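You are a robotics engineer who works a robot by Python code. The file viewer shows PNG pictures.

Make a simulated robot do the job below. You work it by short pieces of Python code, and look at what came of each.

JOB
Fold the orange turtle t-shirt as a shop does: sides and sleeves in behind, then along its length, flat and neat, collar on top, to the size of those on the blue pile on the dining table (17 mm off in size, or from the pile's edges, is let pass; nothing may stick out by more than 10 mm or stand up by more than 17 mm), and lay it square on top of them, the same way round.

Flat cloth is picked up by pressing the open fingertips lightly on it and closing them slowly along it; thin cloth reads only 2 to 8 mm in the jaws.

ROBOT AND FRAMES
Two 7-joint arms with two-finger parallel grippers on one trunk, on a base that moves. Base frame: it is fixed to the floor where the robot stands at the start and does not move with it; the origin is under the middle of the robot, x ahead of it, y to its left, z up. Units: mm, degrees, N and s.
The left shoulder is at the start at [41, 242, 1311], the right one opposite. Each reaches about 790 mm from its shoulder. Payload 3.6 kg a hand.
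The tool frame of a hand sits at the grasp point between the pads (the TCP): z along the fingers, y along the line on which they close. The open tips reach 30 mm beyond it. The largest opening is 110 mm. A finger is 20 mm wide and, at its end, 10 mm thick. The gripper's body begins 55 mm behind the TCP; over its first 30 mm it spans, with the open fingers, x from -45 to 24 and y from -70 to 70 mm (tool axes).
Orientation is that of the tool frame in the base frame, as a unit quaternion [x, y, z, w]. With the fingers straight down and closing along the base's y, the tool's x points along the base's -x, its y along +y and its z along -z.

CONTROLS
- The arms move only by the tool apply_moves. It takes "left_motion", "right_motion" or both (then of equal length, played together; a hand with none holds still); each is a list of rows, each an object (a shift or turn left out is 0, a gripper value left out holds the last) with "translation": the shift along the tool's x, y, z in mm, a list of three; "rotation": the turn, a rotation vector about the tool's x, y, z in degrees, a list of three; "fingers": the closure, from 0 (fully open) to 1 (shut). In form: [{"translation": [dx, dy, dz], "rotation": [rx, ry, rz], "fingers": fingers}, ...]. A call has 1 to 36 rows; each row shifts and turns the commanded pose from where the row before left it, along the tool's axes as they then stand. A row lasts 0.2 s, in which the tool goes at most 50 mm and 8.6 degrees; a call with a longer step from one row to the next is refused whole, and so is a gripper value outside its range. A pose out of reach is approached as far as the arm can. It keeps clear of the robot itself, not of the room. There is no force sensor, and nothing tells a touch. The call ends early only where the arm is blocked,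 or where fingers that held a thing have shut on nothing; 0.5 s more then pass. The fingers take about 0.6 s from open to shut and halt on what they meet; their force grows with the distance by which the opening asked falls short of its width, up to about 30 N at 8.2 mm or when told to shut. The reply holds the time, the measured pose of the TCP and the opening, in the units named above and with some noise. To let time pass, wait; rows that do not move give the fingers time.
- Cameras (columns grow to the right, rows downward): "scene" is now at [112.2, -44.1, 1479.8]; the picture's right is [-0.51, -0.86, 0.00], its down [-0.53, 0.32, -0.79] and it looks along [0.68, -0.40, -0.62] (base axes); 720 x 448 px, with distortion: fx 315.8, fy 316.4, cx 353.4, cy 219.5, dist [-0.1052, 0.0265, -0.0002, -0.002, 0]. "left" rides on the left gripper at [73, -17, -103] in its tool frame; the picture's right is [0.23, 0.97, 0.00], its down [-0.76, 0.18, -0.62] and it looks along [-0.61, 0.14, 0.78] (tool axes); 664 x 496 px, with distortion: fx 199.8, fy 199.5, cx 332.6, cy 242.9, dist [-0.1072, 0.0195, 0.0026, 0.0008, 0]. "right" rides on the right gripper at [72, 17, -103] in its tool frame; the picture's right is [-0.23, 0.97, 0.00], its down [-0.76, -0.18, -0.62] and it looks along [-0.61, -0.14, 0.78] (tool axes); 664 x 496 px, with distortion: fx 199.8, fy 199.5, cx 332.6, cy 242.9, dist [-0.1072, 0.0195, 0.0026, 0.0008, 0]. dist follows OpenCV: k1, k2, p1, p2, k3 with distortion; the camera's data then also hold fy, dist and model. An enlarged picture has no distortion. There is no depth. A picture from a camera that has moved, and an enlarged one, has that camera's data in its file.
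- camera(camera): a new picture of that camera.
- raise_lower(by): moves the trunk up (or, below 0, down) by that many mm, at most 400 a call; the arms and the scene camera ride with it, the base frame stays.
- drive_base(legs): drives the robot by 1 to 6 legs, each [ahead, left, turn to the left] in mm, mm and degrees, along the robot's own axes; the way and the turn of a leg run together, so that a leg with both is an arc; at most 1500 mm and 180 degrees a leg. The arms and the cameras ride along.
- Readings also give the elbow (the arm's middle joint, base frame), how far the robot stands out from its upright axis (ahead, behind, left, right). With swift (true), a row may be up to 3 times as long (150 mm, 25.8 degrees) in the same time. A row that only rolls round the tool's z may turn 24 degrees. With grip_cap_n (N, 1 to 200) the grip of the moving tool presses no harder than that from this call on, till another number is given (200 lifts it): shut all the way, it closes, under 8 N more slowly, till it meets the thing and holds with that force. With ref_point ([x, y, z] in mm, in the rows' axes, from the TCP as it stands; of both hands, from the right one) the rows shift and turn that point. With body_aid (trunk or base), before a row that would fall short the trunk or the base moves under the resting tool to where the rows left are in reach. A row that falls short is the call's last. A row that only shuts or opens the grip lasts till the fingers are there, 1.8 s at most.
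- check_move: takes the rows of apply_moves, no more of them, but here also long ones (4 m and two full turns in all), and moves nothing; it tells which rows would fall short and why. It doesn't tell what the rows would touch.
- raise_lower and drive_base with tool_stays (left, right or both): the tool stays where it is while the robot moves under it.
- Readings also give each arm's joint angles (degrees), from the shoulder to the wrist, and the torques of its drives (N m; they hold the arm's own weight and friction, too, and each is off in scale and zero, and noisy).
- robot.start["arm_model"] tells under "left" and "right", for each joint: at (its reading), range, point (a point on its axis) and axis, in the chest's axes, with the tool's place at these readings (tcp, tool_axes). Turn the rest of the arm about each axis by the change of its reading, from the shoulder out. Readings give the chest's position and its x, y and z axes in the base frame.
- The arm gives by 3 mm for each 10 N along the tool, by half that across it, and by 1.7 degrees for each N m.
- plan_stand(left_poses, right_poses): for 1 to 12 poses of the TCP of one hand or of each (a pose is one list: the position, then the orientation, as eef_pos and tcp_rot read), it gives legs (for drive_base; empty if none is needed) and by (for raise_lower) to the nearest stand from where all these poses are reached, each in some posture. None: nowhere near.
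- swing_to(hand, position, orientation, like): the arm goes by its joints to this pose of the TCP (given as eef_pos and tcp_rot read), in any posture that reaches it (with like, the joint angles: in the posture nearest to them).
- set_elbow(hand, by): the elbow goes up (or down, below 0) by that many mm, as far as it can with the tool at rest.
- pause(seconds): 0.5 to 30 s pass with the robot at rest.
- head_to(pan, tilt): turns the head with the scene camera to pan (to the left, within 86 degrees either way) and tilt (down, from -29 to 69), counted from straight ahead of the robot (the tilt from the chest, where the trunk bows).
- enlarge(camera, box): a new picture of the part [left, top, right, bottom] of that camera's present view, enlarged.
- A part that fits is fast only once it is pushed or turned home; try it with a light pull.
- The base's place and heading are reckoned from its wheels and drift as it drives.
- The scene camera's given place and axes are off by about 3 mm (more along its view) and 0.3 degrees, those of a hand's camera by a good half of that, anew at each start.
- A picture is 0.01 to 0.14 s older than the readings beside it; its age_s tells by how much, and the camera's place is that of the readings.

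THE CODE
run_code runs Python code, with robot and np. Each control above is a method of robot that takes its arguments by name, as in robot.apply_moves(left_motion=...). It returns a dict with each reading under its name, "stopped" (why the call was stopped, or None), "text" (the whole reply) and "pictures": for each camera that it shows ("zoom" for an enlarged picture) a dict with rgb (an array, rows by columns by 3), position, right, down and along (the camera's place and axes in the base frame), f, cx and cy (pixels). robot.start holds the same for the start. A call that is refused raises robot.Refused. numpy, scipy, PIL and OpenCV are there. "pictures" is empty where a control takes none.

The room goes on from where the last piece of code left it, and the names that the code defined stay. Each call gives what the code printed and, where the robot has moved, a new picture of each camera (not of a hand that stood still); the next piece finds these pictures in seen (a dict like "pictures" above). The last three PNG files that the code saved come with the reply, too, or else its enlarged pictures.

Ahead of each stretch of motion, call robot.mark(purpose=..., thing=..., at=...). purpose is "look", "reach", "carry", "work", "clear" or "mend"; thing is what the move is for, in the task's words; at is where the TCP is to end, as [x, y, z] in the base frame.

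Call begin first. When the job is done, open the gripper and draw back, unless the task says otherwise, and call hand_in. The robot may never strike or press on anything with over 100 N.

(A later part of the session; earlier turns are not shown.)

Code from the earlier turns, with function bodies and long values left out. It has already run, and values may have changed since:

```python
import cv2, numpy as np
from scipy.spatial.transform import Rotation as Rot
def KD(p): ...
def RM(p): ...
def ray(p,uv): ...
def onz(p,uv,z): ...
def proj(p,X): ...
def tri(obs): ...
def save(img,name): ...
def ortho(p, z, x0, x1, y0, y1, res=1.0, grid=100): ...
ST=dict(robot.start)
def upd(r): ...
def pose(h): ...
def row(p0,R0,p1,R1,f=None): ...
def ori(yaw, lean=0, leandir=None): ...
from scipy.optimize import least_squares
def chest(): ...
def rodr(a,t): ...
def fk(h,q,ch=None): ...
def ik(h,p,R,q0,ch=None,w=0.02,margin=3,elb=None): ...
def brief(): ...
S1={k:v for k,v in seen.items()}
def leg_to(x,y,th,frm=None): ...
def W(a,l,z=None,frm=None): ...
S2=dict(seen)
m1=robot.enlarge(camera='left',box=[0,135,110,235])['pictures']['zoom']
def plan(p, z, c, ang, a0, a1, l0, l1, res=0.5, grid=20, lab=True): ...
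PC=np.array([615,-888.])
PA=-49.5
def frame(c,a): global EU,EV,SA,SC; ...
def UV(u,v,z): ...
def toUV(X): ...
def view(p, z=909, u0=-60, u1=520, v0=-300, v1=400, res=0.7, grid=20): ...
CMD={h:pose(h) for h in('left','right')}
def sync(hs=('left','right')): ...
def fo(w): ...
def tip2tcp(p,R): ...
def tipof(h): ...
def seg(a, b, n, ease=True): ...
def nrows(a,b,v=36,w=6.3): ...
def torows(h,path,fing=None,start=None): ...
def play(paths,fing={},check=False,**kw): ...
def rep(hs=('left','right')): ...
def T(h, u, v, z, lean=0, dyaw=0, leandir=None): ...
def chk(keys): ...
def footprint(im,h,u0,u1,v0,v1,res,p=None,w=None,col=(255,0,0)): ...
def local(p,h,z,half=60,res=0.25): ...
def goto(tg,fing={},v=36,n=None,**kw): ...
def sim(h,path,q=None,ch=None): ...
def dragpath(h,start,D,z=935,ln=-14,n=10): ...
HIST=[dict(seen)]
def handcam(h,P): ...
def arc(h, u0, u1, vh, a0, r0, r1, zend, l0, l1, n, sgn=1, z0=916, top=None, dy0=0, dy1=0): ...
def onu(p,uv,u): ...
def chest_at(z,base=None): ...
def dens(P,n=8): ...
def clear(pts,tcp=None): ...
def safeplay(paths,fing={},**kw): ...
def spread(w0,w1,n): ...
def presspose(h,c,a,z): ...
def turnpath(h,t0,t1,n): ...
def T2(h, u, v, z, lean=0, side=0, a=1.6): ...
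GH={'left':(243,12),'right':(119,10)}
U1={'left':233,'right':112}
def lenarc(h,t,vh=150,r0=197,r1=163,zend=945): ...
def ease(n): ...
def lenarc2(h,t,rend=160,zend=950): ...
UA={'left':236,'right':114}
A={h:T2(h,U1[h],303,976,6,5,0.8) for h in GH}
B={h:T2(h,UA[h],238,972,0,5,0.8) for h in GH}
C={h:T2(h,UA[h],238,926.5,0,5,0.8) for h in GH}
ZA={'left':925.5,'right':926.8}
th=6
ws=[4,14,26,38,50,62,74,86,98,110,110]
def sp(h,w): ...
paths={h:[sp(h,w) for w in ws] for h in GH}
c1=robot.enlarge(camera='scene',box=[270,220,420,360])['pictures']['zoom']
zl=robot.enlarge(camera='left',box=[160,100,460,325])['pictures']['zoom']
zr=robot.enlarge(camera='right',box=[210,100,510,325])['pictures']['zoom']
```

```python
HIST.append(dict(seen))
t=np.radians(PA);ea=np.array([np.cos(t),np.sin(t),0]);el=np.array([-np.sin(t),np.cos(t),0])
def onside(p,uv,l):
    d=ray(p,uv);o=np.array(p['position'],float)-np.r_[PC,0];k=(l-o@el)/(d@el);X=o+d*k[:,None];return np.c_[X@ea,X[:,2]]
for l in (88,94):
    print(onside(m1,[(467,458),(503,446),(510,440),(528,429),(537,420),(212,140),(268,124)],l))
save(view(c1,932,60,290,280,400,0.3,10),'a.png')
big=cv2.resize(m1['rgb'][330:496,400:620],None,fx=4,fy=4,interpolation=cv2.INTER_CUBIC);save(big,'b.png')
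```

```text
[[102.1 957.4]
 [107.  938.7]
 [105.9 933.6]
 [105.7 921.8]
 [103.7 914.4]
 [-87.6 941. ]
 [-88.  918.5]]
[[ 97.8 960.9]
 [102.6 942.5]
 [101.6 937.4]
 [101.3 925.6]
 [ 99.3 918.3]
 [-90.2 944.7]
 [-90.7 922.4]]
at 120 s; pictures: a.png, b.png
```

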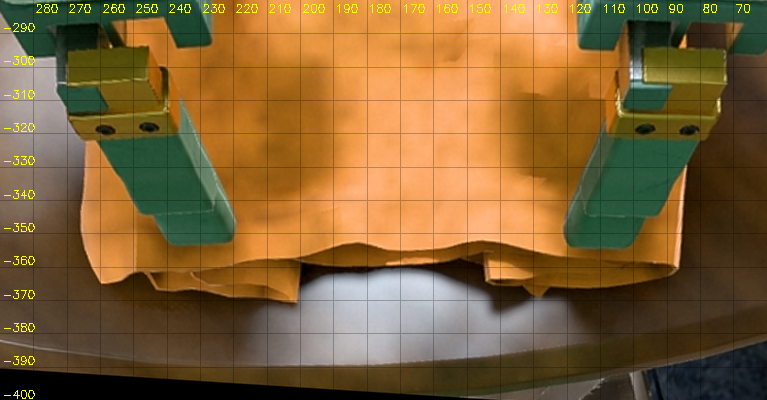

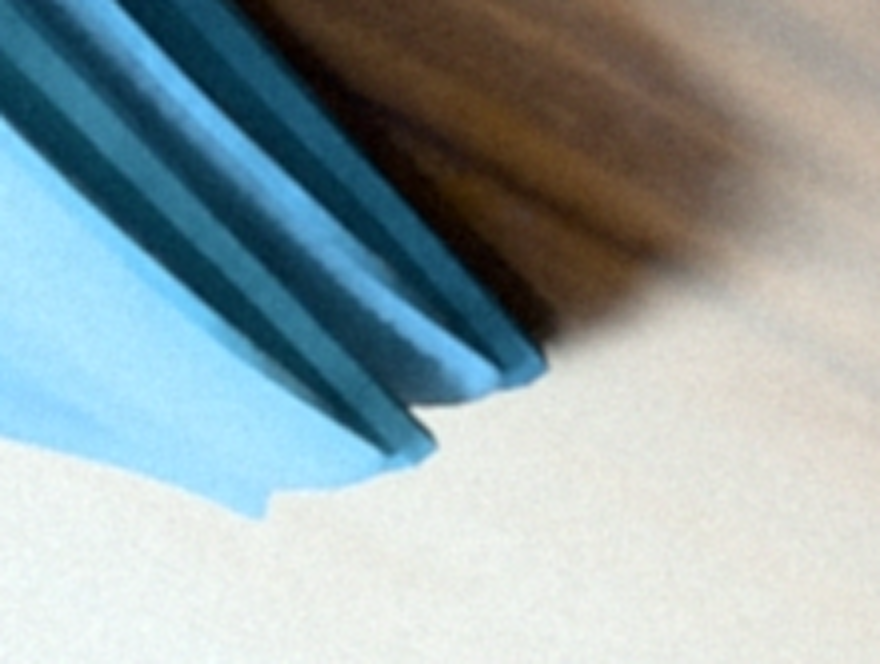

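```python
ims=[ortho(p,0,-900,900,-2000,300,3.5,200) for p in (S2['right'],S2['scene'],S1['right'])]
save(np.hstack(ims),'f.png')
PC=np.array([614.,-878.])
def TP(h,a,l,z,lean=0,side=0,da=0):
    # pose in the pile's axes; lean>0: tips point toward the fold end (-a); side>0: tips toward the other hand
    ang=PA+da;sg=-1 if h=='left' else 1
    R=ori(ang+90*sg,side,ang+90*sg)
    d=np.radians(ang+180);R=Rot.from_rotvec(np.array([np.sin(d),-np.cos(d),0])*lean,degrees=True)*R
    t=np.radians(PA);p=np.r_[PC+a*np.array([np.cos(t),np.sin(t)])+l*np.array([-np.sin(t),np.cos(t)]),z]
    return tip2tcp(p,R),R
def segd(P,Q):
    A=np.vstack([np.linspace(P[3],P[5],10),np.linspace(P[1],P[3],6)]);B=np.vstack([np.linspace(Q[3],Q[5],10),np.linspace(Q[1],Q[3],6)])
    return np.linalg.norm(A[:,None]-B[None],axis=2).min()
for base,z in (((230,-1110,12),1330),((230,-1110,20),1330),((260,-1130,20),1300),((230,-1110,12),1260)):
    ch=chest_at(z,base);print(base,z);res={}
    for h,l in(('left',58),('right',-58)):
        keys=[TP(h,-90,l,1190,20,7),TP(h,-80,l,1130,25,7),TP(h,10,l,1060,30,7),TP(h,70,l,975,28,7),TP(h,120,l,975,0,7)]
        q0=ik(h,*keys[0],[90,30,-90,100,110,-100,40 if h=='left' else 0],ch,w=0.02)[0]
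        res[h]=sim(h,keys,q0,ch)
    for a,b in zip(res['left'],res['right']): print('  ',a[0].round(),round(a[1]),b[0].round(),round(b[1]),'gap',round(segd(a[2],b[2])),'chair',round(clear(a[2])))
```

```text
(230, -1110, 12) 1330
   [ 109.   38. -101.   92.  161. -140.  -43.] 0 [109.  -8. -94.  87. 129. -76.  87.] 0 gap 164 chair 330
   [ 101.   33. -103.   88.  154. -137.  -44.] 0 [100.  -3. -97.  91. 119. -67.  84.] 0 gap 165 chair 326
   [  91.   11. -103.   60.  148. -138.  -48.] 0 [ 88.  12. -99.  95. 114. -62.  68.] 0 gap 162 chair 323
   [  79.  -13. -108.   16.  135. -125.  -76.] 1 [  79.   17. -101.   89.  110.  -59.   56.] 0 gap 137 chair 319
   [ 81.   9. -97.  55. 120. -94. -78.] 0 [  91.    8. -113.   91.  102.  -74.   79.] 0 gap 159 chair 311
(230, -1110, 20) 1330
   [ 105.   25.  -97.   81.  161. -145.  -45.] 0 [110.   1. -95.  95. 127. -74.  93.] 0 gap 159 chair 331
   [  98.   21.  -98.   77.  154. -144.  -45.] 0 [101.   6. -98.  99. 115. -65.  91.] 0 gap 160 chair 323
   [  87.   -4.  -98.   42.  144. -144.  -54.] 0 [  89.   22. -100.  104.  109.  -58.   75.] 0 gap 150 chair 319
   [  77.  -20.  -95.   15.  117. -121.  -80.] 22 [  80.   28. -103.   98.  104.  -55.   62.] 0 gap 134 chair 316
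   [  77.   -8.  -87.   32.  114. -100.  -88.] 0 [  92.   18. -115.  100.   99.  -74.   86.] 0 gap 142 chair 305
(260, -1130, 20) 1300
   [ 125.   29. -118.   90.  161. -124.  -63.] 3 [117.  -4. -94.  92. 132. -73.  96.] 0 gap 155 chair 312
   [ 117.   23. -120.   88.  156. -122.  -61.] 0 [108.   0. -98.  99. 119. -63.  95.] 0 gap 160 chair 312
   [ 104.    3. -121.   63.  156. -123.  -62.] 0 [  97.   18. -102.  107.  109.  -56.   83.] 0 gap 158 chair 312
   [  89.  -13. -122.   33.  150. -121.  -73.] 0 [  87.   24. -107.  104.  102.  -52.   73.] 0 gap 146 chair 306
   [  92.    4. -110.   59.  132.  -88.  -82.] 0 [ 101.   13. -118.  105.  103.  -71.   93.] 0 gap 159 chair 302
(230, -1110, 12) 1260
   [ 137.   35. -124.   97.  161. -120.  -61.] 21 [121.  -8. -91.  85. 141. -79.  87.] 0 gap 149 chair 264
   [ 127.   30. -124.   92.  161. -123.  -57.] 6 [112.  -3. -94.  92. 130. -69.  85.] 0 gap 160 chair 264
   [ 107.   12. -114.   69.  161. -134.  -48.] 1 [100.  13. -98. 100. 122. -63.  73.] 0 gap 164 chair 264
   [  94.   -1. -112.   46.  150. -128.  -59.] 0 [  91.   19. -102.   98.  115.  -61.   63.] 0 gap 157 chair 263
   [ 92.  14. -98.  67. 128. -98. -70.] 0 [ 105.    9. -113.   99.  111.  -75.   82.] 0 gap 165 chair 257
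at 120 s; pictures: f.png
```

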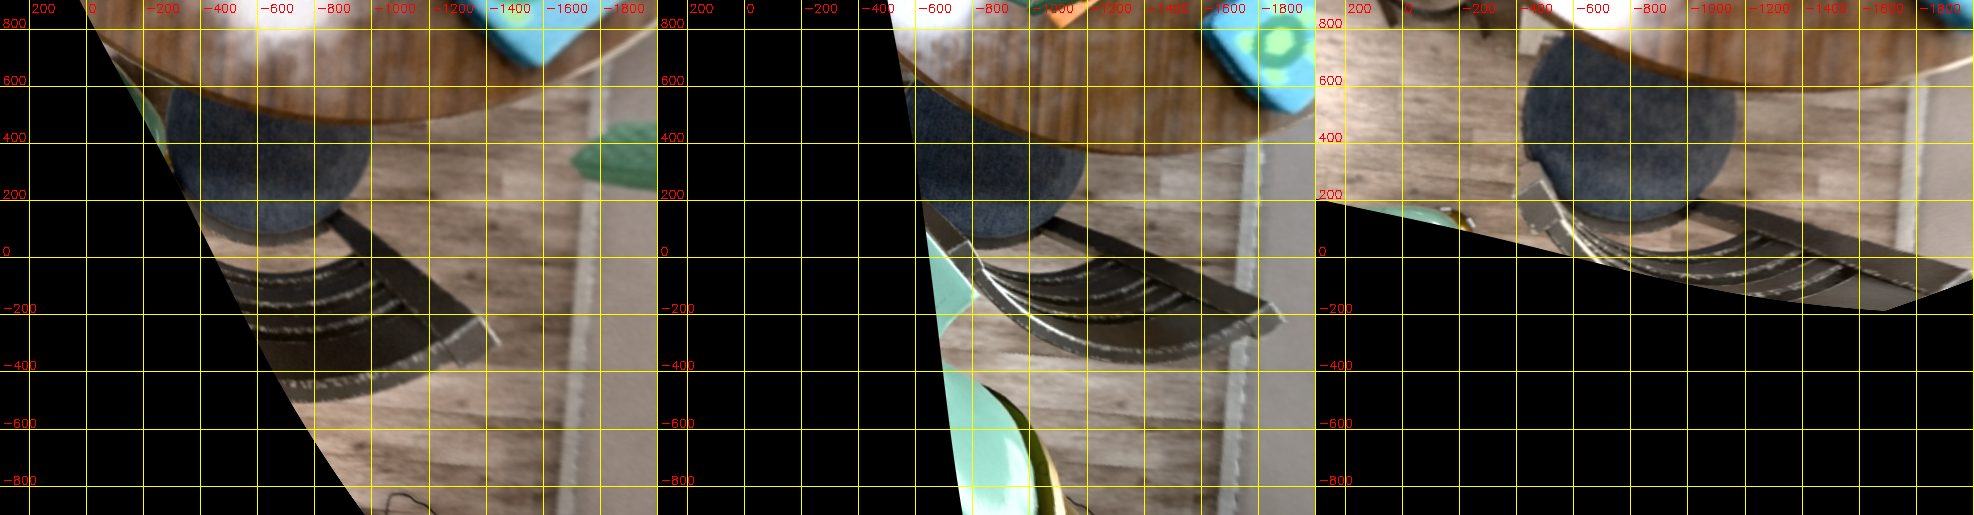

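View /workdir/runs/start0/f.png

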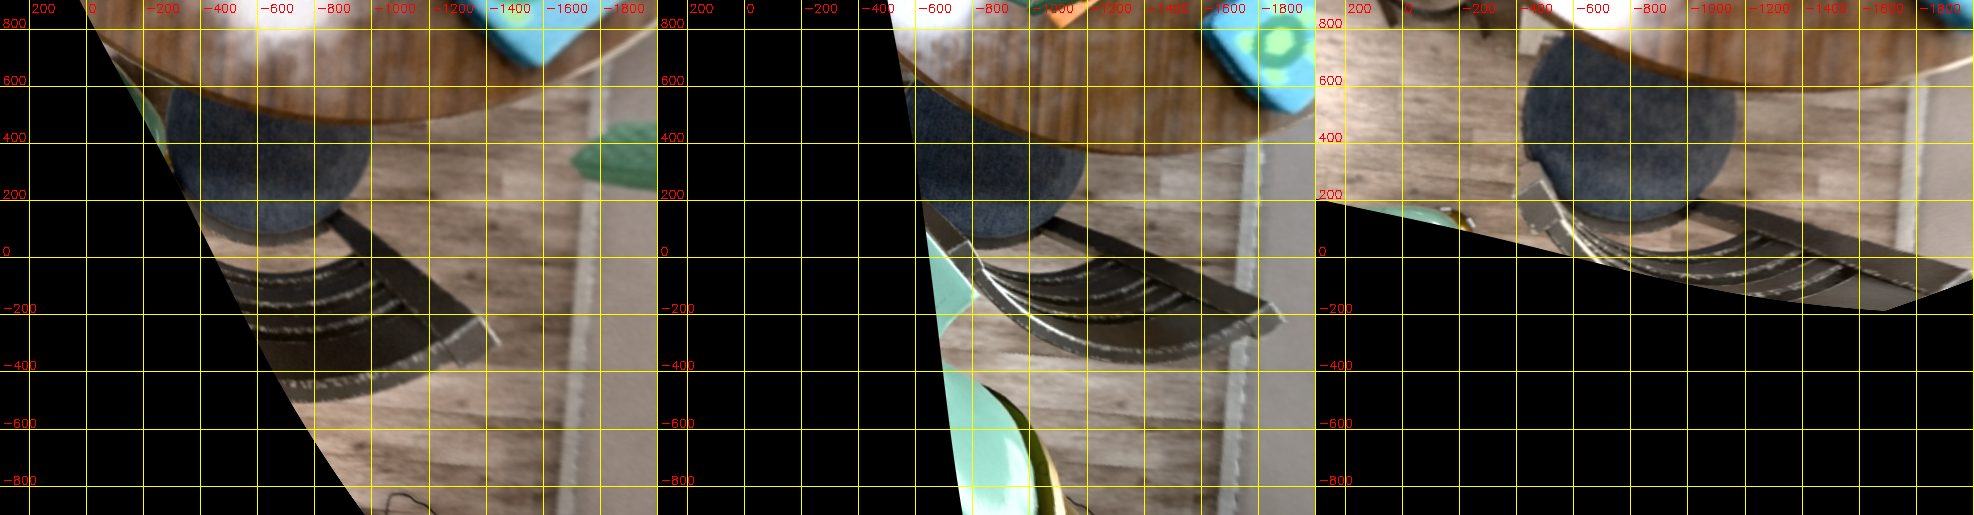

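```python
def sh(P,dv=0,dz=0,du=0): return (P[0]+dv*EV+du*EU+np.array([0,0,dz]),P[1])
A={h:sh(CMD[h],0,-1.0) for h in GH};B={h:sh(A[h],63) for h in GH}
paths={h:[A[h]]+seg(A[h],B[h],7) for h in GH}
robot.mark(purpose='work',thing='slide the folded orange t-shirt to the table edge',at=B['left'][0].tolist())
r=safeplay(paths);rep()
c1=robot.enlarge(camera='scene',box=[260,230,430,420])['pictures']['zoom']
```

```text
left tip uv [236.  351.6 930.6] err [ 1.1 -1.4  0.4] 0.58 w 109.8 tq [10.87, -2.01, 3.55, 2.18, 0.54, 0.5, 0.17] q [  75.   29.  -88.  128.  110. -109.   44.] elb [ 544.5  322.1 1131.8]
right tip uv [113.3 353.1 932.4] err [-0.2 -0.8  0.8] 0.32 w 110.0 tq [9.51, -0.5, 4.66, 1.49, 0.42, 0.31, -0.02] q [  71.   30.  -84.  130.  112. -114.   46.] elb [-192.2  314.  1116. ]
at 123 s; pictures: scene, right, left, 226_zoom.png
```

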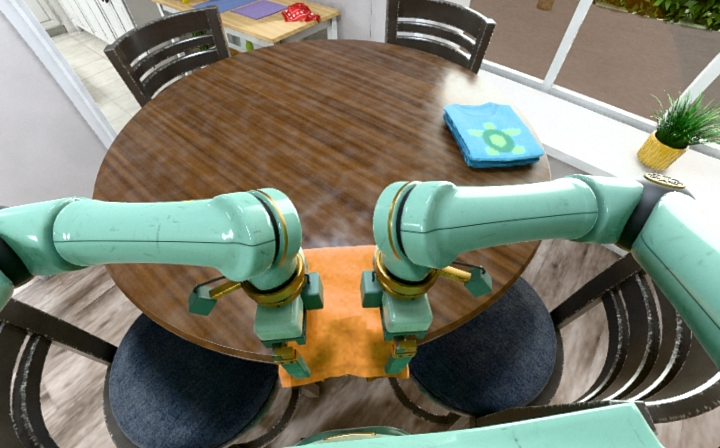

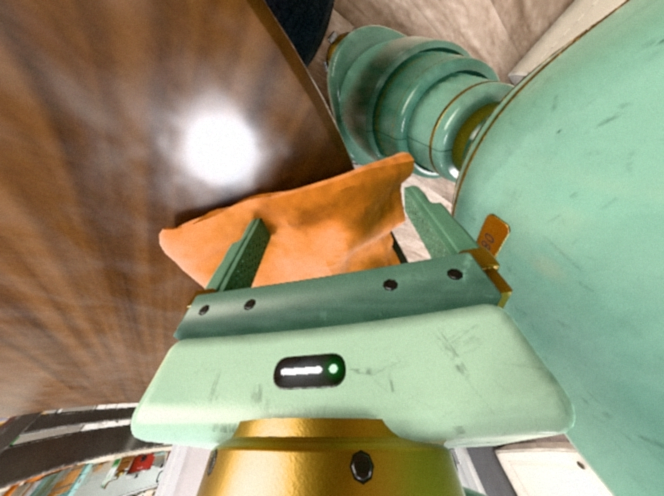

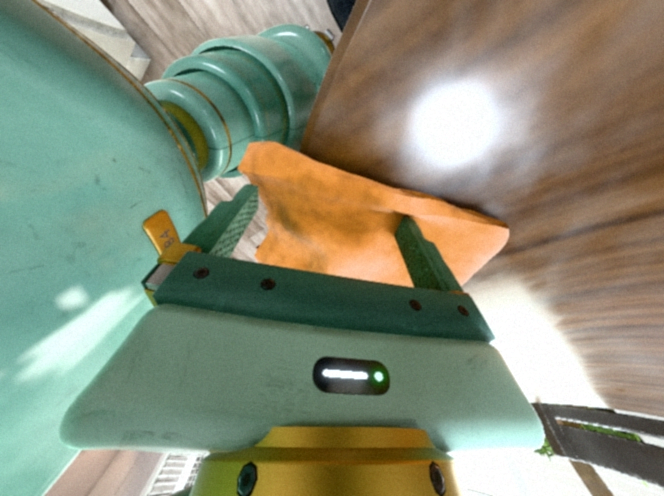

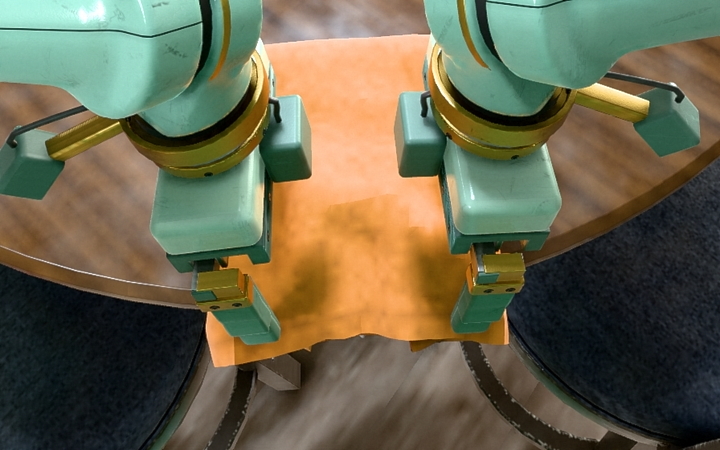

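```python
HIST.append(dict(seen))
UC={'left':232,'right':113}
for Bk in (260,320):
  base=(*W(-Bk,0),ST['robot x, y, heading'][2]);ch=chest_at(1237,base);print(Bk)
  for h in GH:
    up=sh(CMD[h],0,55);q0=ik(h,*up,ST[h+'_joint angles'],None,w=0.05)[0]
    up2=(up[0]+np.r_[W(-Bk,0)-W(0,0),0],up[1])
    pre=T2(h,UC[h],470,915,72,5,0.8);g=T2(h,UC[h],394,915,72,5,0.8);top=T2(h,UC[h],330,1200,15,5,0.8)
    o=sim(h,seg(up2,pre,8)+seg(pre,g,2)+seg(g,top,6),q0,ch)
    for k in (3,7,9,12,15): print(h,k,o[k][0].round(),round(o[k][1],1),toUV(o[k][2][3]),round(clear(o[k][2])))
```

```text
260
left 3 [  75.   27.  -97.  137.   74. -121.   57.] 0.0 [[ 528.7  587.2 1128.8]] 115
left 7 [  70.   21. -121.  121.   23. -125.   68.] 0.0 [[ 505.3  597.1 1088.1]] 85
left 9 [  79.   19. -123.  110.   22. -107.   65.] 0.0 [[ 495.2  573.7 1131. ]] 115
left 12 [ 105.   26. -104.  113.   74.  -86.   30.] 0.1 [[ 526.4  568.6 1273.6]] 248
left 15 [ 117.   15.  -90.   70.  133. -108.   -1.] 0.0 [[ 466.1  568.6 1345.8]] 320
right 3 [  72.   28.  -94.  138.   75. -126.   59.] 0.0 [[-188.4  576.6 1113. ]] 119
right 7 [  68.   23. -119.  122.   23. -127.   68.] 0.0 [[-164.9  584.7 1080.6]] 102
right 9 [  78.   21. -122.  112.   22. -109.   65.] 0.0 [[-157.3  560.3 1125.5]] 105
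right 12 [ 104.   28. -102.  115.   74.  -89.   31.] 0.1 [[-189.7  552.1 1266.5]] 234
right 15 [ 117.   17.  -89.   73.  132. -109.    2.] 0.0 [[-133.1  553.9 1343.5]] 322
320
left 3 [  75.   28.  -94.  132.   72. -116.   48.] 0.0 [[ 534.2  650.9 1128. ]] 147
left 7 [  70.   24. -114.  113.   15. -108.   56.] 0.0 [[ 514.3  657.4 1095. ]] 130
left 9 [  77.   21. -116.  100.   15.  -91.   53.] 0.0 [[ 498.2  637.6 1124.6]] 133
left 12 [ 102.   24. -101.   99.   73.  -79.   17.] 0.1 [[ 512.5  622.2 1258.7]] 244
left 15 [ 113.    4.  -86.   44.  128. -111.  -14.] 0.1 [[ 406.1  616.7 1328.6]] 337
right 3 [  71.   29.  -90.  133.   73. -120.   50.] 0.0 [[-196.8  639.8 1112.4]] 166
right 7 [  68.   25. -112.  114.   15. -110.   55.] 0.0 [[-176.8  644.5 1087.4]] 157
right 9 [  75.   22. -114.  101.   15.  -93.   53.] 0.0 [[-163.6  624.5 1118.6]] 136
right 12 [100.  26. -99. 101.  73. -82.  18.] 0.1 [[-178.8  606.1 1250.7]] 233
right 15 [ 113.    7.  -85.   48.  128. -112.  -11.] 0.1 [[ -79.9  602.7 1327.2]] 327
at 123 s; pictures: none, as the robot has not moved
```

```python
robot.mark(purpose='clear',thing='folded orange t-shirt',at=sh(CMD['left'],0,55)[0].tolist())
r=safeplay({h:seg(CMD[h],sh(CMD[h],0,55),3) for h in GH})
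pre={h:T2(h,UC[h],480,912,72,5,0.8) for h in GH}
robot.mark(purpose='reach',thing='open end of the folded orange t-shirt',at=pre['left'][0].tolist())
r=upd(robot.drive_base(legs=[[-320,0,0]]));print(r['stopped'],ST['robot x, y, heading']);sync();rep()
n2=robot.enlarge(camera='scene',box=[280,90,410,190])['pictures']['zoom']
```

```text
None [253.5, 153.5, -50.7]
left tip uv [228.2 668.8 984.3] err [0. 0. 0.] 0.0 w 109.6 tq [12.56, -1.3, 5.11, 0.77, 0.04, 0.29, 0.06] q [  84.   28.  -85.  130.  122. -109.   47.] elb [ 535.5  624.4 1177. ]
right tip uv [105.4 669.5 985.9] err [0. 0. 0.] 0.0 w 110.0 tq [10.54, 0.29, 5.68, 0.54, 0.19, 0.21, -0.06] q [  80.   29.  -81.  132.  123. -115.   50.] elb [-197.9  615.9 1158.9]
at 126 s; pictures: scene, right, left, 231_zoom.png
```

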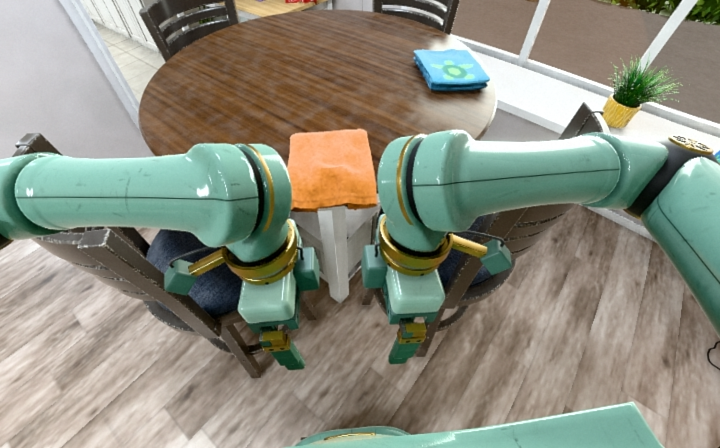

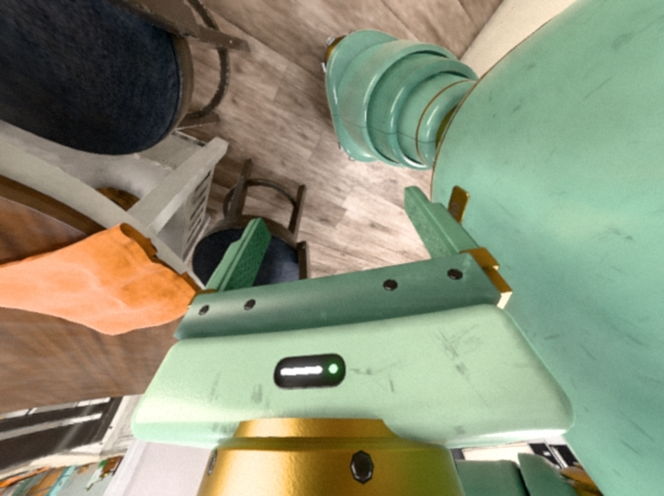

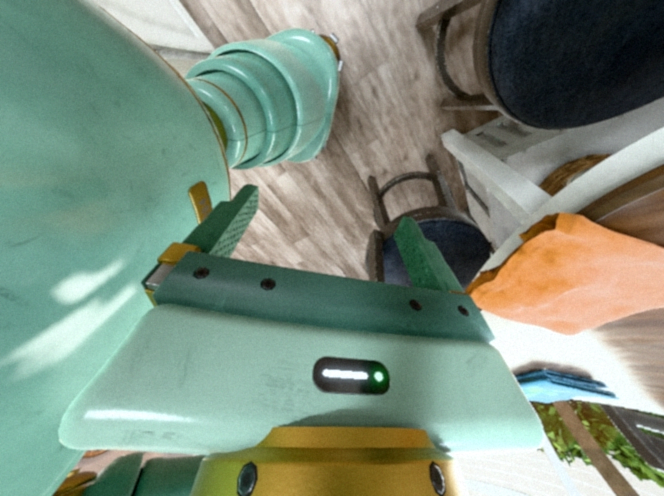

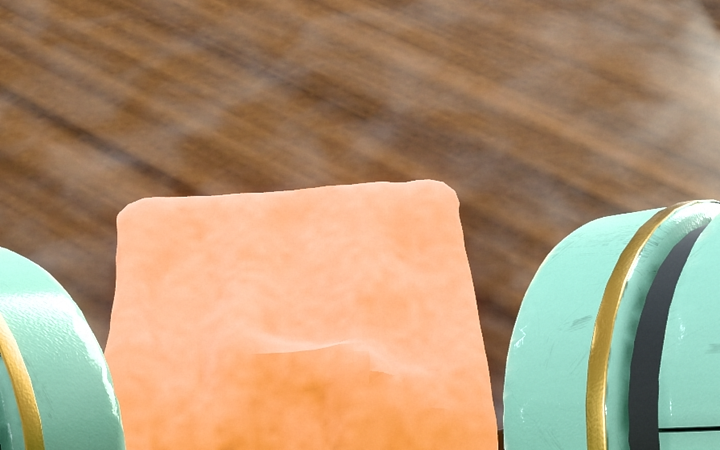

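```python
HIST.append(dict(seen))
n=max(nrows(CMD[h],pre[h]) for h in GH)
paths={h:seg(CMD[h],pre[h],n) for h in GH}
for h in GH:
    o=sim(h,paths[h]);print(h,min(clear(x[2]) for x in o),o[-1][0].round(),max(x[1] for x in o))
r=safeplay(paths,{h:fo(80) for h in GH});rep()
zl=robot.enlarge(camera='left',box=[200,80,500,305])['pictures']['zoom']
zr=robot.enlarge(camera='right',box=[170,80,470,305])['pictures']['zoom']
c1=robot.enlarge(camera='scene',box=[260,115,410,235])['pictures']['zoom']
save(np.hstack([zl['rgb'],zr['rgb']]),'a.png');save(c1['rgb'],'b.png')
```

```text
left 118.54600494124556 [  70.   23. -117.  116.   18. -114.   60.] 0.022028765893079897
right 149.8566629328634 [  67.   25. -114.  116.   16. -114.   58.] 0.026583910192560973
left tip uv [231.9 481.4 912.7] err [-0.9  1.1  0.8] 0.22 w 79.6 tq [12.3, -1.71, 4.64, 2.75, -0.91, -0.48, 0.12] q [  68.   24. -115.  116.   16. -113.   58.] elb [ 515.9  651.4 1085.9]
right tip uv [112.6 480.8 912.6] err [-0.7  0.4  0.7] 0.16 w 79.9 tq [9.32, -0.57, 4.88, 2.41, -1.0, -0.95, -0.06] q [  65.   26. -111.  116.   14. -112.   54.] elb [-181.1  648.4 1072.1]
at 129 s; pictures: scene, right, left, a.png, b.png
```

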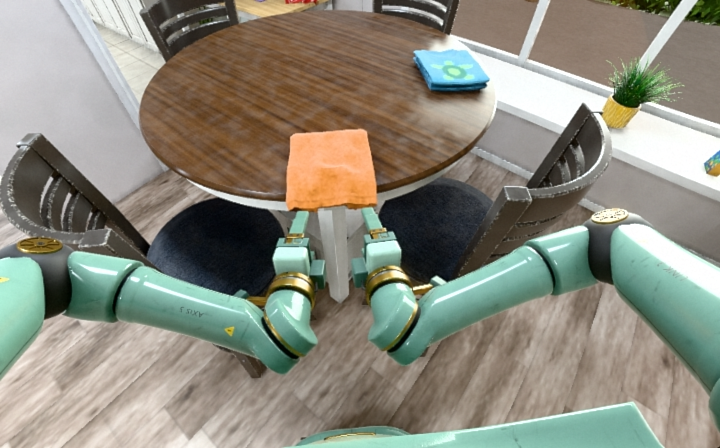

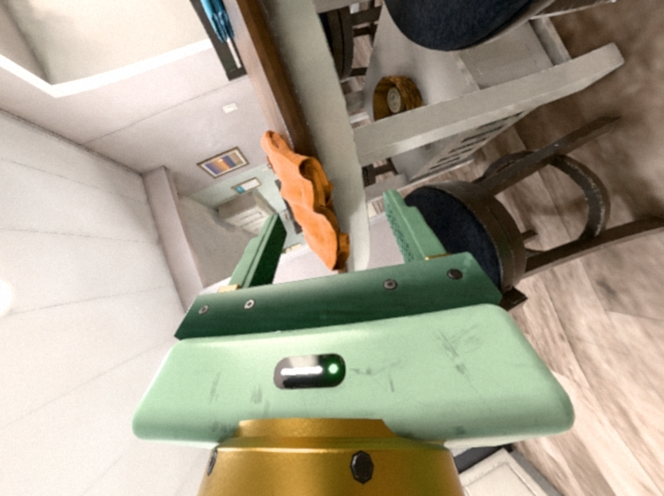

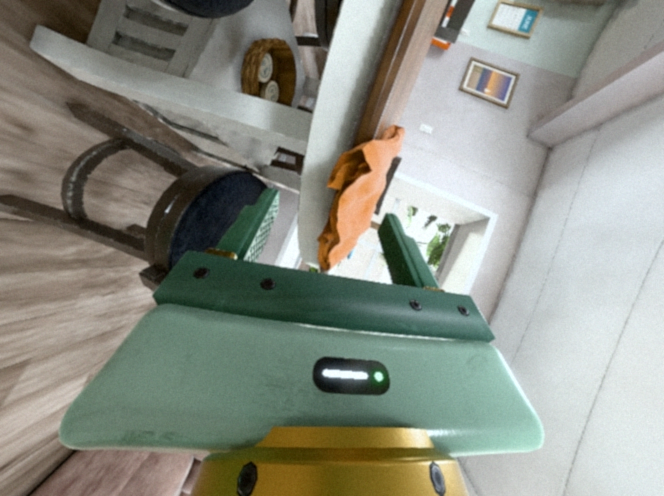

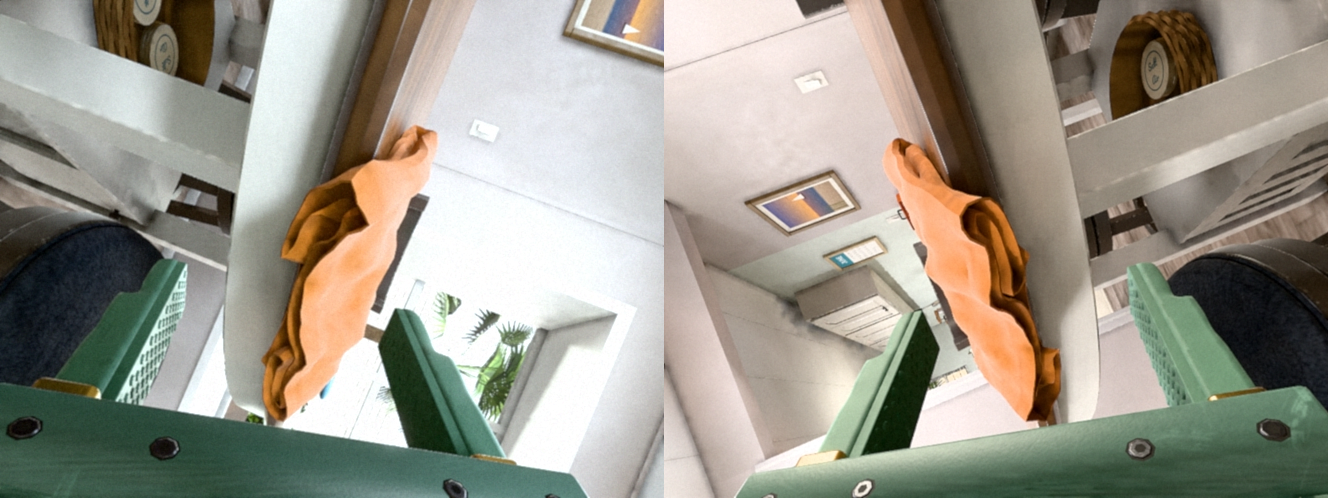

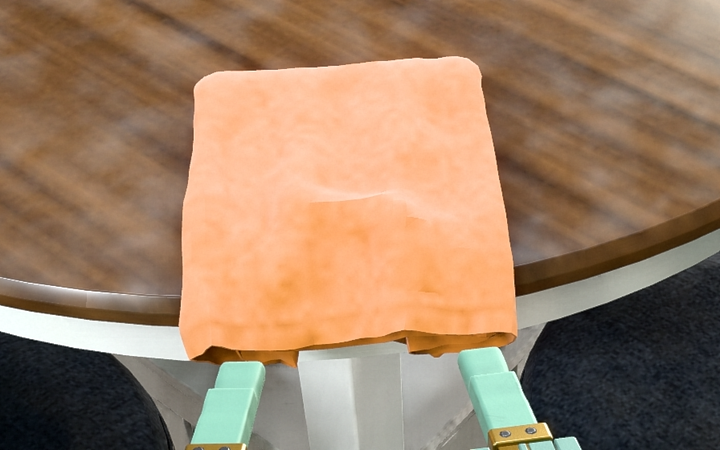

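```python
for nm,o in (('hemL',[(zl,(355,183)),(c1,(190,358))]),('hemL2',[(zl,(355,183)),(zr,(368,420))]),('hemR',[(zr,(298,215)),(c1,(516,335))]),('hemR2',[(zr,(298,215)),(zl,(275,420))]),('tipL',[(zl,(283,256)),(zr,(394,350))]),('tipR',[(zl,(265,360)),(zr,(364,258))]),('flapL',[(zl,(305,262)),(c1,(298,366))]),('foldL',[(zl,(436,135)),(c1,(197,85))]),('foldR',[(zr,(222,148)),(c1,(478,66))])):
    X,e=tri(o);print(nm,toUV(X),e)
print('edge',toUV(onz(c1,[(100,290),(178,295),(516,264),(600,245)],914.5)))
print('posts',toUV(onz(seen['scene'],[(80,243),(106,230),(516,193),(30,140),(590,107)],1015)))
print('post B',toUV(tri([(seen['scene'],(95,238)),(HIST[-1]['scene'],(95,238))])[0]) if False else '')
save(view(c1,932,50,300,190,460,0.35,10),'a.png')
```

```text
hemL [[262.5 425.6 914.9]] [3.6, 3.6]
hemL2 [[262.3 412.1 917.7]] [2.7, 2.7]
hemR [[ 89.6 429.5 921. ]] [1.1, 1.1]
hemR2 [[ 93.6 421.5 917.5]] [2.3, 2.3]
tipL [[210.4 404.8 886.7]] [1.1, 1.1]
tipR [[133.  408.5 892.6]] [1.1, 1.1]
flapL [[210.6 417.5 899.2]] [7.9, 7.9]
foldL [[264.9 234.6 942.8]] [3.3, 3.3]
foldR [[ 90.9 231.9 944.6]] [0.0, 0.0]
edge [[311.2 375.6 914.5]
 [268.3 382.2 914.5]
 [ 81.7 371.3 914.5]
 [ 32.6 359.7 914.5]]
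posts [[ 551.1  553.7 1015. ]
 [ 518.9  531.6 1015. ]
 [-128.1  499.9 1015. ]
 [ 792.6  284.5 1015. ]
 [-416.7  251.  1015. ]]
post B
at 129 s; pictures: a.png
```

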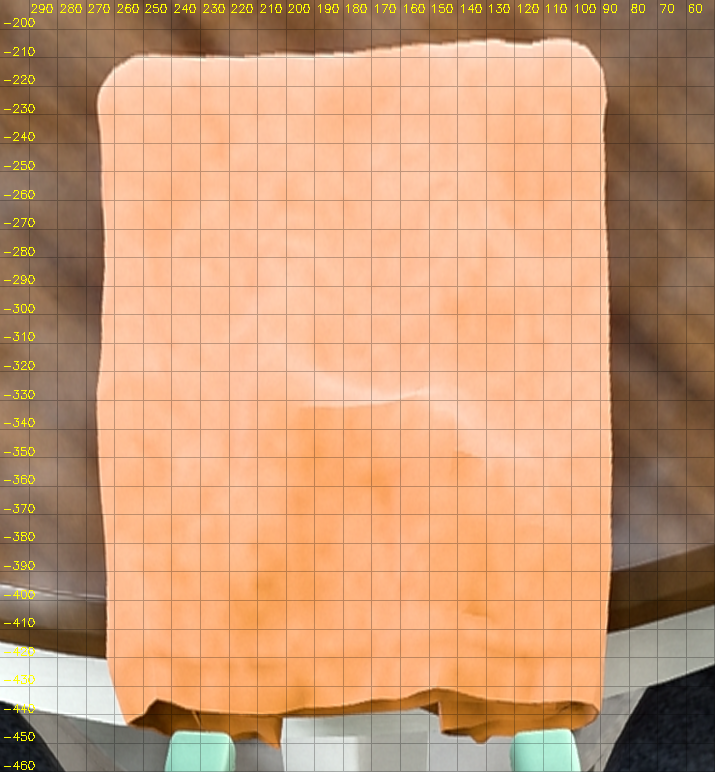

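```python
def rimfit(obs,z):
    P=np.vstack([toUV(onz(p,uv,z)) for p,uv in obs]);return P
e1=robot.enlarge(camera='left',box=[330,20,450,190])['pictures']['zoom']
e2=robot.enlarge(camera='right',box=[215,0,335,170])['pictures']['zoom']
P=onz(seen['scene'],[(140,112),(165,55),(250,20),(330,11),(420,22),(480,66),(496,110),(470,150),(190,173),(155,148)],914.5)
P=np.vstack([P,onz(c1,[(0,277),(100,290),(178,295),(516,264),(600,245)],914.5)])
Q=toUV(P)[:,:2];A=np.c_[2*Q,np.ones(len(Q))];s=np.linalg.lstsq(A,(Q**2).sum(1),rcond=None)[0];cu=s[:2];R_=np.sqrt(s[2]+s[0]**2+s[1]**2);print(cu,R_,np.linalg.norm(Q-cu,axis=1)-R_)
def over(p,circs):
    im=p['rgb'].copy()
    for R1,z,col in circs:
        a=np.radians(np.linspace(55,125,300));X=np.array([UV(cu[0]+R1*np.cos(t),cu[1]+R1*np.sin(t),z) for t in a]);uv=proj(p,X);uv=uv[(np.abs(uv)<3000).all(1)]
        cv2.polylines(im,[uv.round().astype(np.int32)],False,col,1)
    return im
cs=[(R_,914.5,(255,0,0)),(R_,895,(0,160,0)),(R_+8,895,(0,0,255))]
a,b=over(e1,cs),over(e2,cs);save(np.hstack([a,b]),'a.png');save(over(c1,cs),'b.png');print(a.shape)
```

```text
[ 204.9 -149.9] 537.9497271518818 [ -8.5  26.5  -5.4 -17.4  13.9 -15.4   8.1  13.1  -3.3  -6.1  -0.9  -1.8  -2.1  -2.4  -0. ]
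(498, 664, 3)
at 129 s; pictures: a.png, b.png
```

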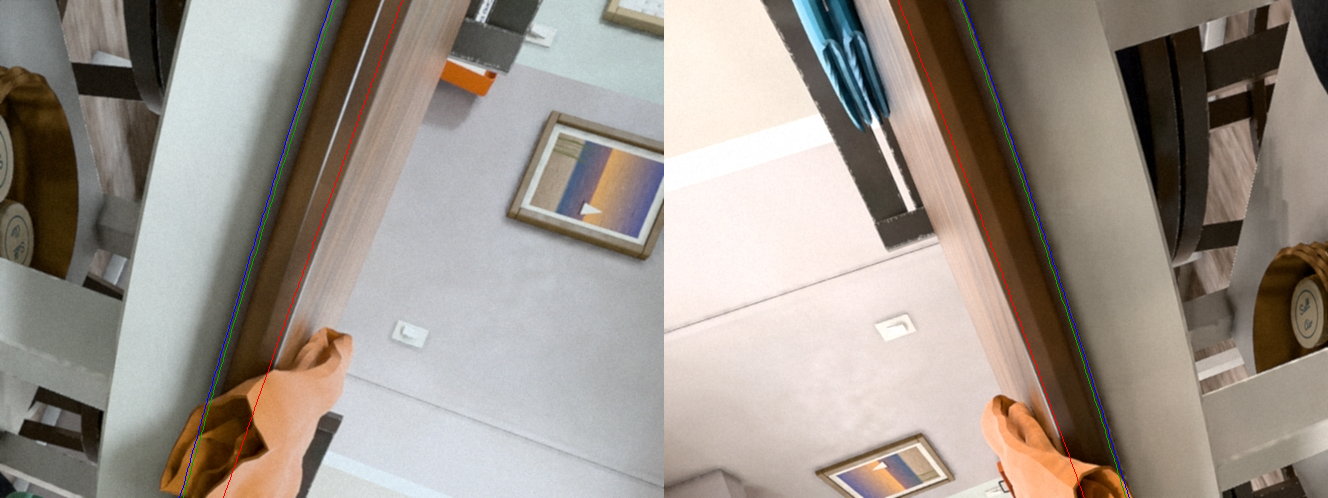

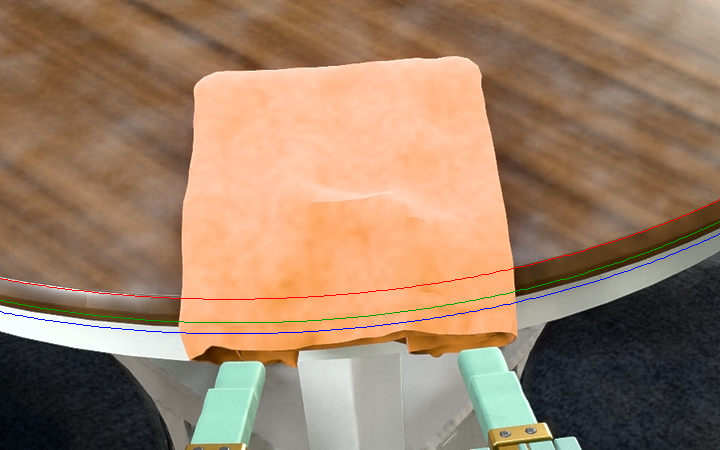

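```python
UC={'left':236,'right':118};VR={'left':396,'right':390}
def low(h,v,z,w,lam=75):
    a=np.radians(lam);return T2(h,UC[h],v-w/2*np.cos(a),z+w/2*np.sin(a),lam,5,0.8)
A={h:low(h,450,874,80) for h in GH};B={h:low(h,VR[h],873,80) for h in GH}
paths={h:seg(CMD[h],A[h],3,False)+seg(A[h],B[h],5) for h in GH}
for h in GH:
    o=sim(h,paths[h]);print(h,min(clear(x[2]) for x in o))
robot.mark(purpose='reach',thing='open end of the folded orange t-shirt',at=B['left'][0].tolist())
r=safeplay(paths);rep()
def looks(bl=[200,100,460,295],br=[205,100,465,295],bs=[260,130,410,250]):
    global zl,zr,c1
    zl=robot.enlarge(camera='left',box=bl)['pictures']['zoom'];zr=robot.enlarge(camera='right',box=br)['pictures']['zoom'];c1=robot.enlarge(camera='scene',box=bs)['pictures']['zoom']
    save(np.hstack([zl['rgb'],zr['rgb']]),'a.png');save(c1['rgb'],'b.png')
looks()
```

```text
left 120.05807587660041
right 128.07053802571102
left tip uv [236.2 386.7 911.8] err [-0.5  0.9  0.3] 0.25 w 79.6 tq [14.75, -1.39, 5.08, 2.21, -0.97, -0.56, 0.06] q [  77.   20. -118.  100.   12.  -94.   57.] elb [ 498.3  627.  1121. ]
right tip uv [118.7 379.8 913.1] err [0.3 0.5 1.4] 0.35 w 79.9 tq [11.68, -0.17, 5.82, 1.55, -0.86, -1.02, -0.06] q [  74.   21. -114.   98.   10.  -93.   53.] elb [-156.9  619.3 1109. ]
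at 132 s; pictures: scene, right, left, a.png, b.png
```

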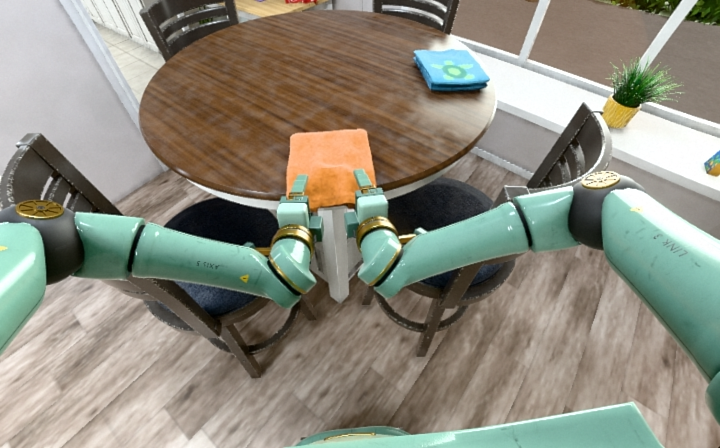

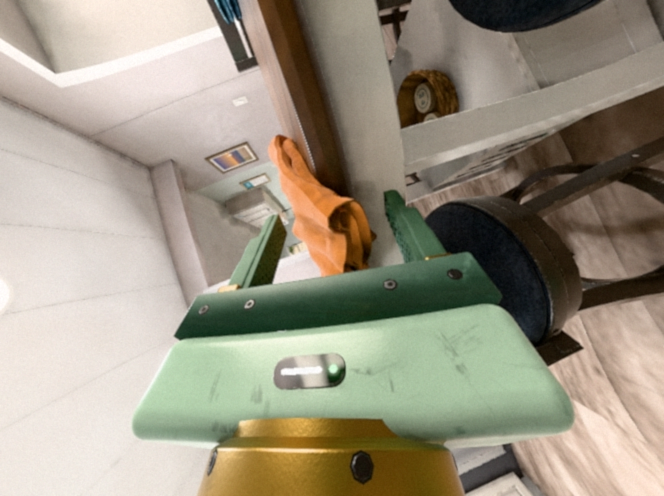

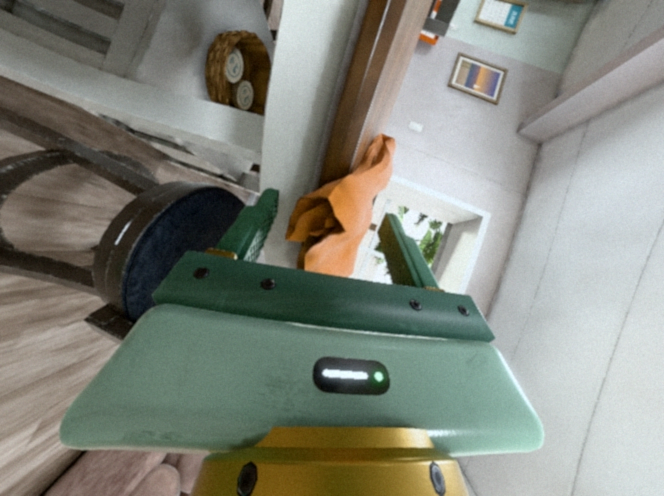

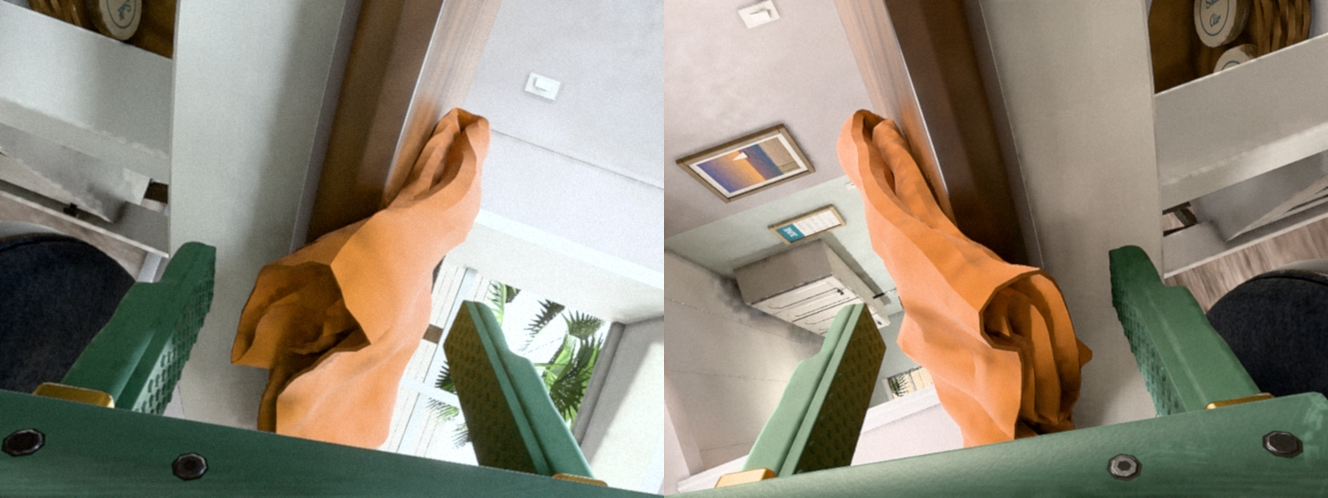

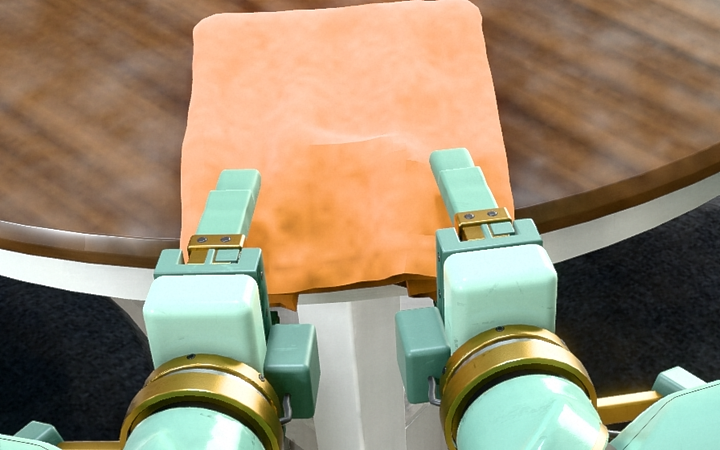

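```python
def moved(c,h,P):
    p,R=P;c=dict(c);p0,R0=pose(h);d=R*R0.inv()
    c['position']=p+d.apply(np.array(c['position'])-p0)
    for k in('right','down','along'): c[k]=d.apply(c[k])
    return c
ol=moved(robot.enlarge(camera='left',box=[200,80,500,305])['pictures']['zoom'],'left',T2('left',231.9,481.4,912.7,72,5,0.8))
orr=moved(robot.enlarge(camera='right',box=[170,80,470,305])['pictures']['zoom'],'right',T2('right',112.6,480.8,912.6,72,5,0.8))
for nm,o in (('tipL',[(zl,(232,362)),(ol,(282,257))]),('hemL',[(zl,(331,265)),(ol,(352,181))]),('shoulderL',[(zl,(262,267)),(ol,(303,197))]),('tipR',[(zr,(428,352)),(orr,(365,255))]),('hemR',[(zr,(316,312)),(orr,(298,215))]),('shoulderR',[(zr,(392,283)),(orr,(335,203))]),('foldL',[(zl,(488,122)),(ol,(436,135))]),('foldR',[(zr,(174,135)),(orr,(221,150))])):
    X,e=tri(o);print(nm,toUV(X),e)
save(np.hstack([zl['rgb'],zr['rgb']]),'a.png')
```

```text
tipL [[211.9 408.6 888.2]] [0.5, 0.5]
hemL [[264.7 419.9 914.2]] [0.4, 0.4]
shoulderL [[242.8 396.8 889.4]] [0.0, 0.0]
tipR [[132.3 407.3 890.4]] [0.1, 0.1]
hemR [[ 93.6 421.2 920.6]] [0.6, 0.6]
shoulderR [[ 95.8 417.4 901.3]] [0.4, 0.4]
foldL [[264.8 207.2 945.3]] [0.4, 0.4]
foldR [[ 84.3 276.4 945.3]] [0.2, 0.2]
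at 132 s; pictures: a.png
```

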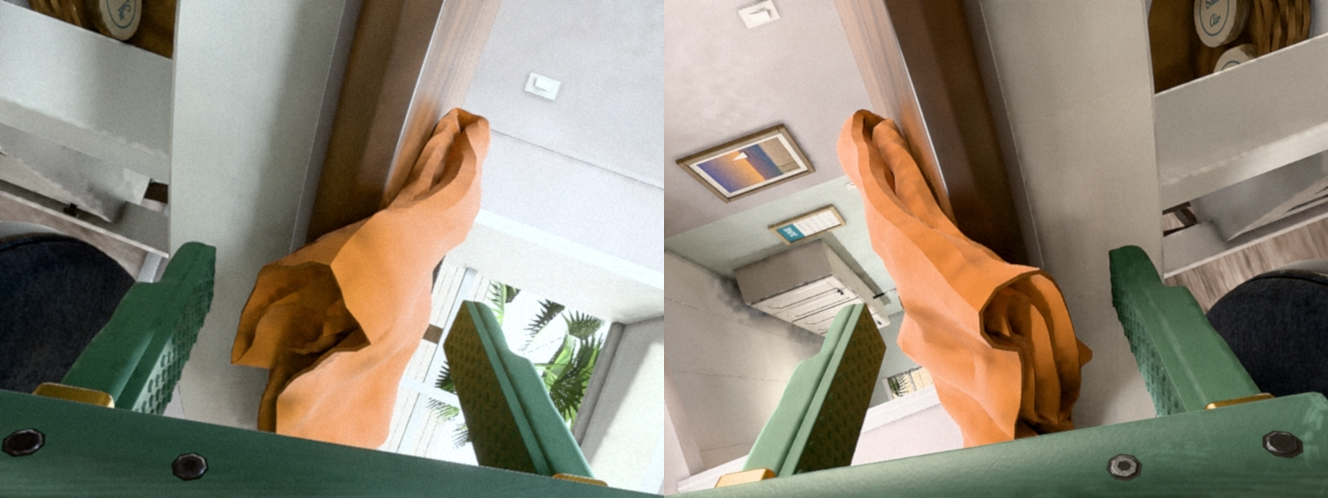

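```python
def fitrim(obs):
    def f(x):
        return np.concatenate([np.linalg.norm(toUV(onz(p,uv,x[1]))[:,:2]-cu,axis=1)-x[0] for p,uv in obs])
    s=least_squares(f,[541,895]);return s.x,s.fun
def edgepts(p,rows,x0,x1,sgn):
    g=cv2.GaussianBlur(p['rgb'][...,2].astype(float),(0,0),1.2);out=[]
    for y,(a,b) in zip(rows,zip(x0,x1)):
        d=sgn*np.diff(g[y,a:b]);out.append((a+np.argmax(d)+0.5,y))
    return out
Lo=edgepts(e1,[10,120,240,360],[300,270,235,200],[345,310,275,240],-1);Ln=edgepts(zl,[10,80,150,220],[335,320,305,290],[375,358,343,328],-1)
Ro=edgepts(e2,[10,120,240,360],[280,315,355,395],[325,360,400,440],1);Rn=edgepts(zr,[10,80,150,220],[295,312,330,348],[340,358,375,392],1)
print(Lo,Ln,Ro,Rn)
print('left',fitrim([(e1,Lo),(zl,Ln)]),'right',fitrim([(e2,Ro),(zr,Rn)]))
print('both',fitrim([(e1,Lo),(zl,Ln),(e2,Ro),(zr,Rn)]))
zz=robot.enlarge(camera='right',box=[310,190,400,280])['pictures']['zoom'];z2=robot.enlarge(camera='left',box=[260,180,360,280])['pictures']['zoom']
def gam(im): return (255*(im/255.)**0.6).astype(np.uint8)
save(np.hstack([gam(z2['rgb']),gam(zz['rgb'])]),'a.png')
```

```text
[(np.float64(343.5), 10), (np.float64(307.5), 120), (np.float64(267.5), 240), (np.float64(229.5), 360)] [(np.float64(343.5), 10), (np.float64(327.5), 80), (np.float64(326.5), 150), (np.float64(309.5), 220)] [(np.float64(285.5), 10), (np.float64(346.5), 120), (np.float64(380.5), 240), (np.float64(429.5), 360)] [(np.float64(316.5), 10), (np.float64(333.5), 80), (np.float64(351.5), 150), (np.float64(367.5), 220)]
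left (array([563.9, 902.8]), array([-0.3, -0.7,  1.6,  2.4,  5.5,  5.5, -7.4, -6.6])) right (array([552.6, 897.2]), array([-26.8,  14.1,   2.8,  22.3,  -3.5,  -3.7,  -2.5,  -2.6]))
both (array([561.9, 900.8]), array([ -9.9, -10.5,  -8.3,  -7.4,  -0.3,  -0.2, -14.2, -13.2, -14.5,  24. ,  14.2,  32.1,   1.7,   1.6,   2.7,   2.4]))
at 132 s; pictures: a.png
```

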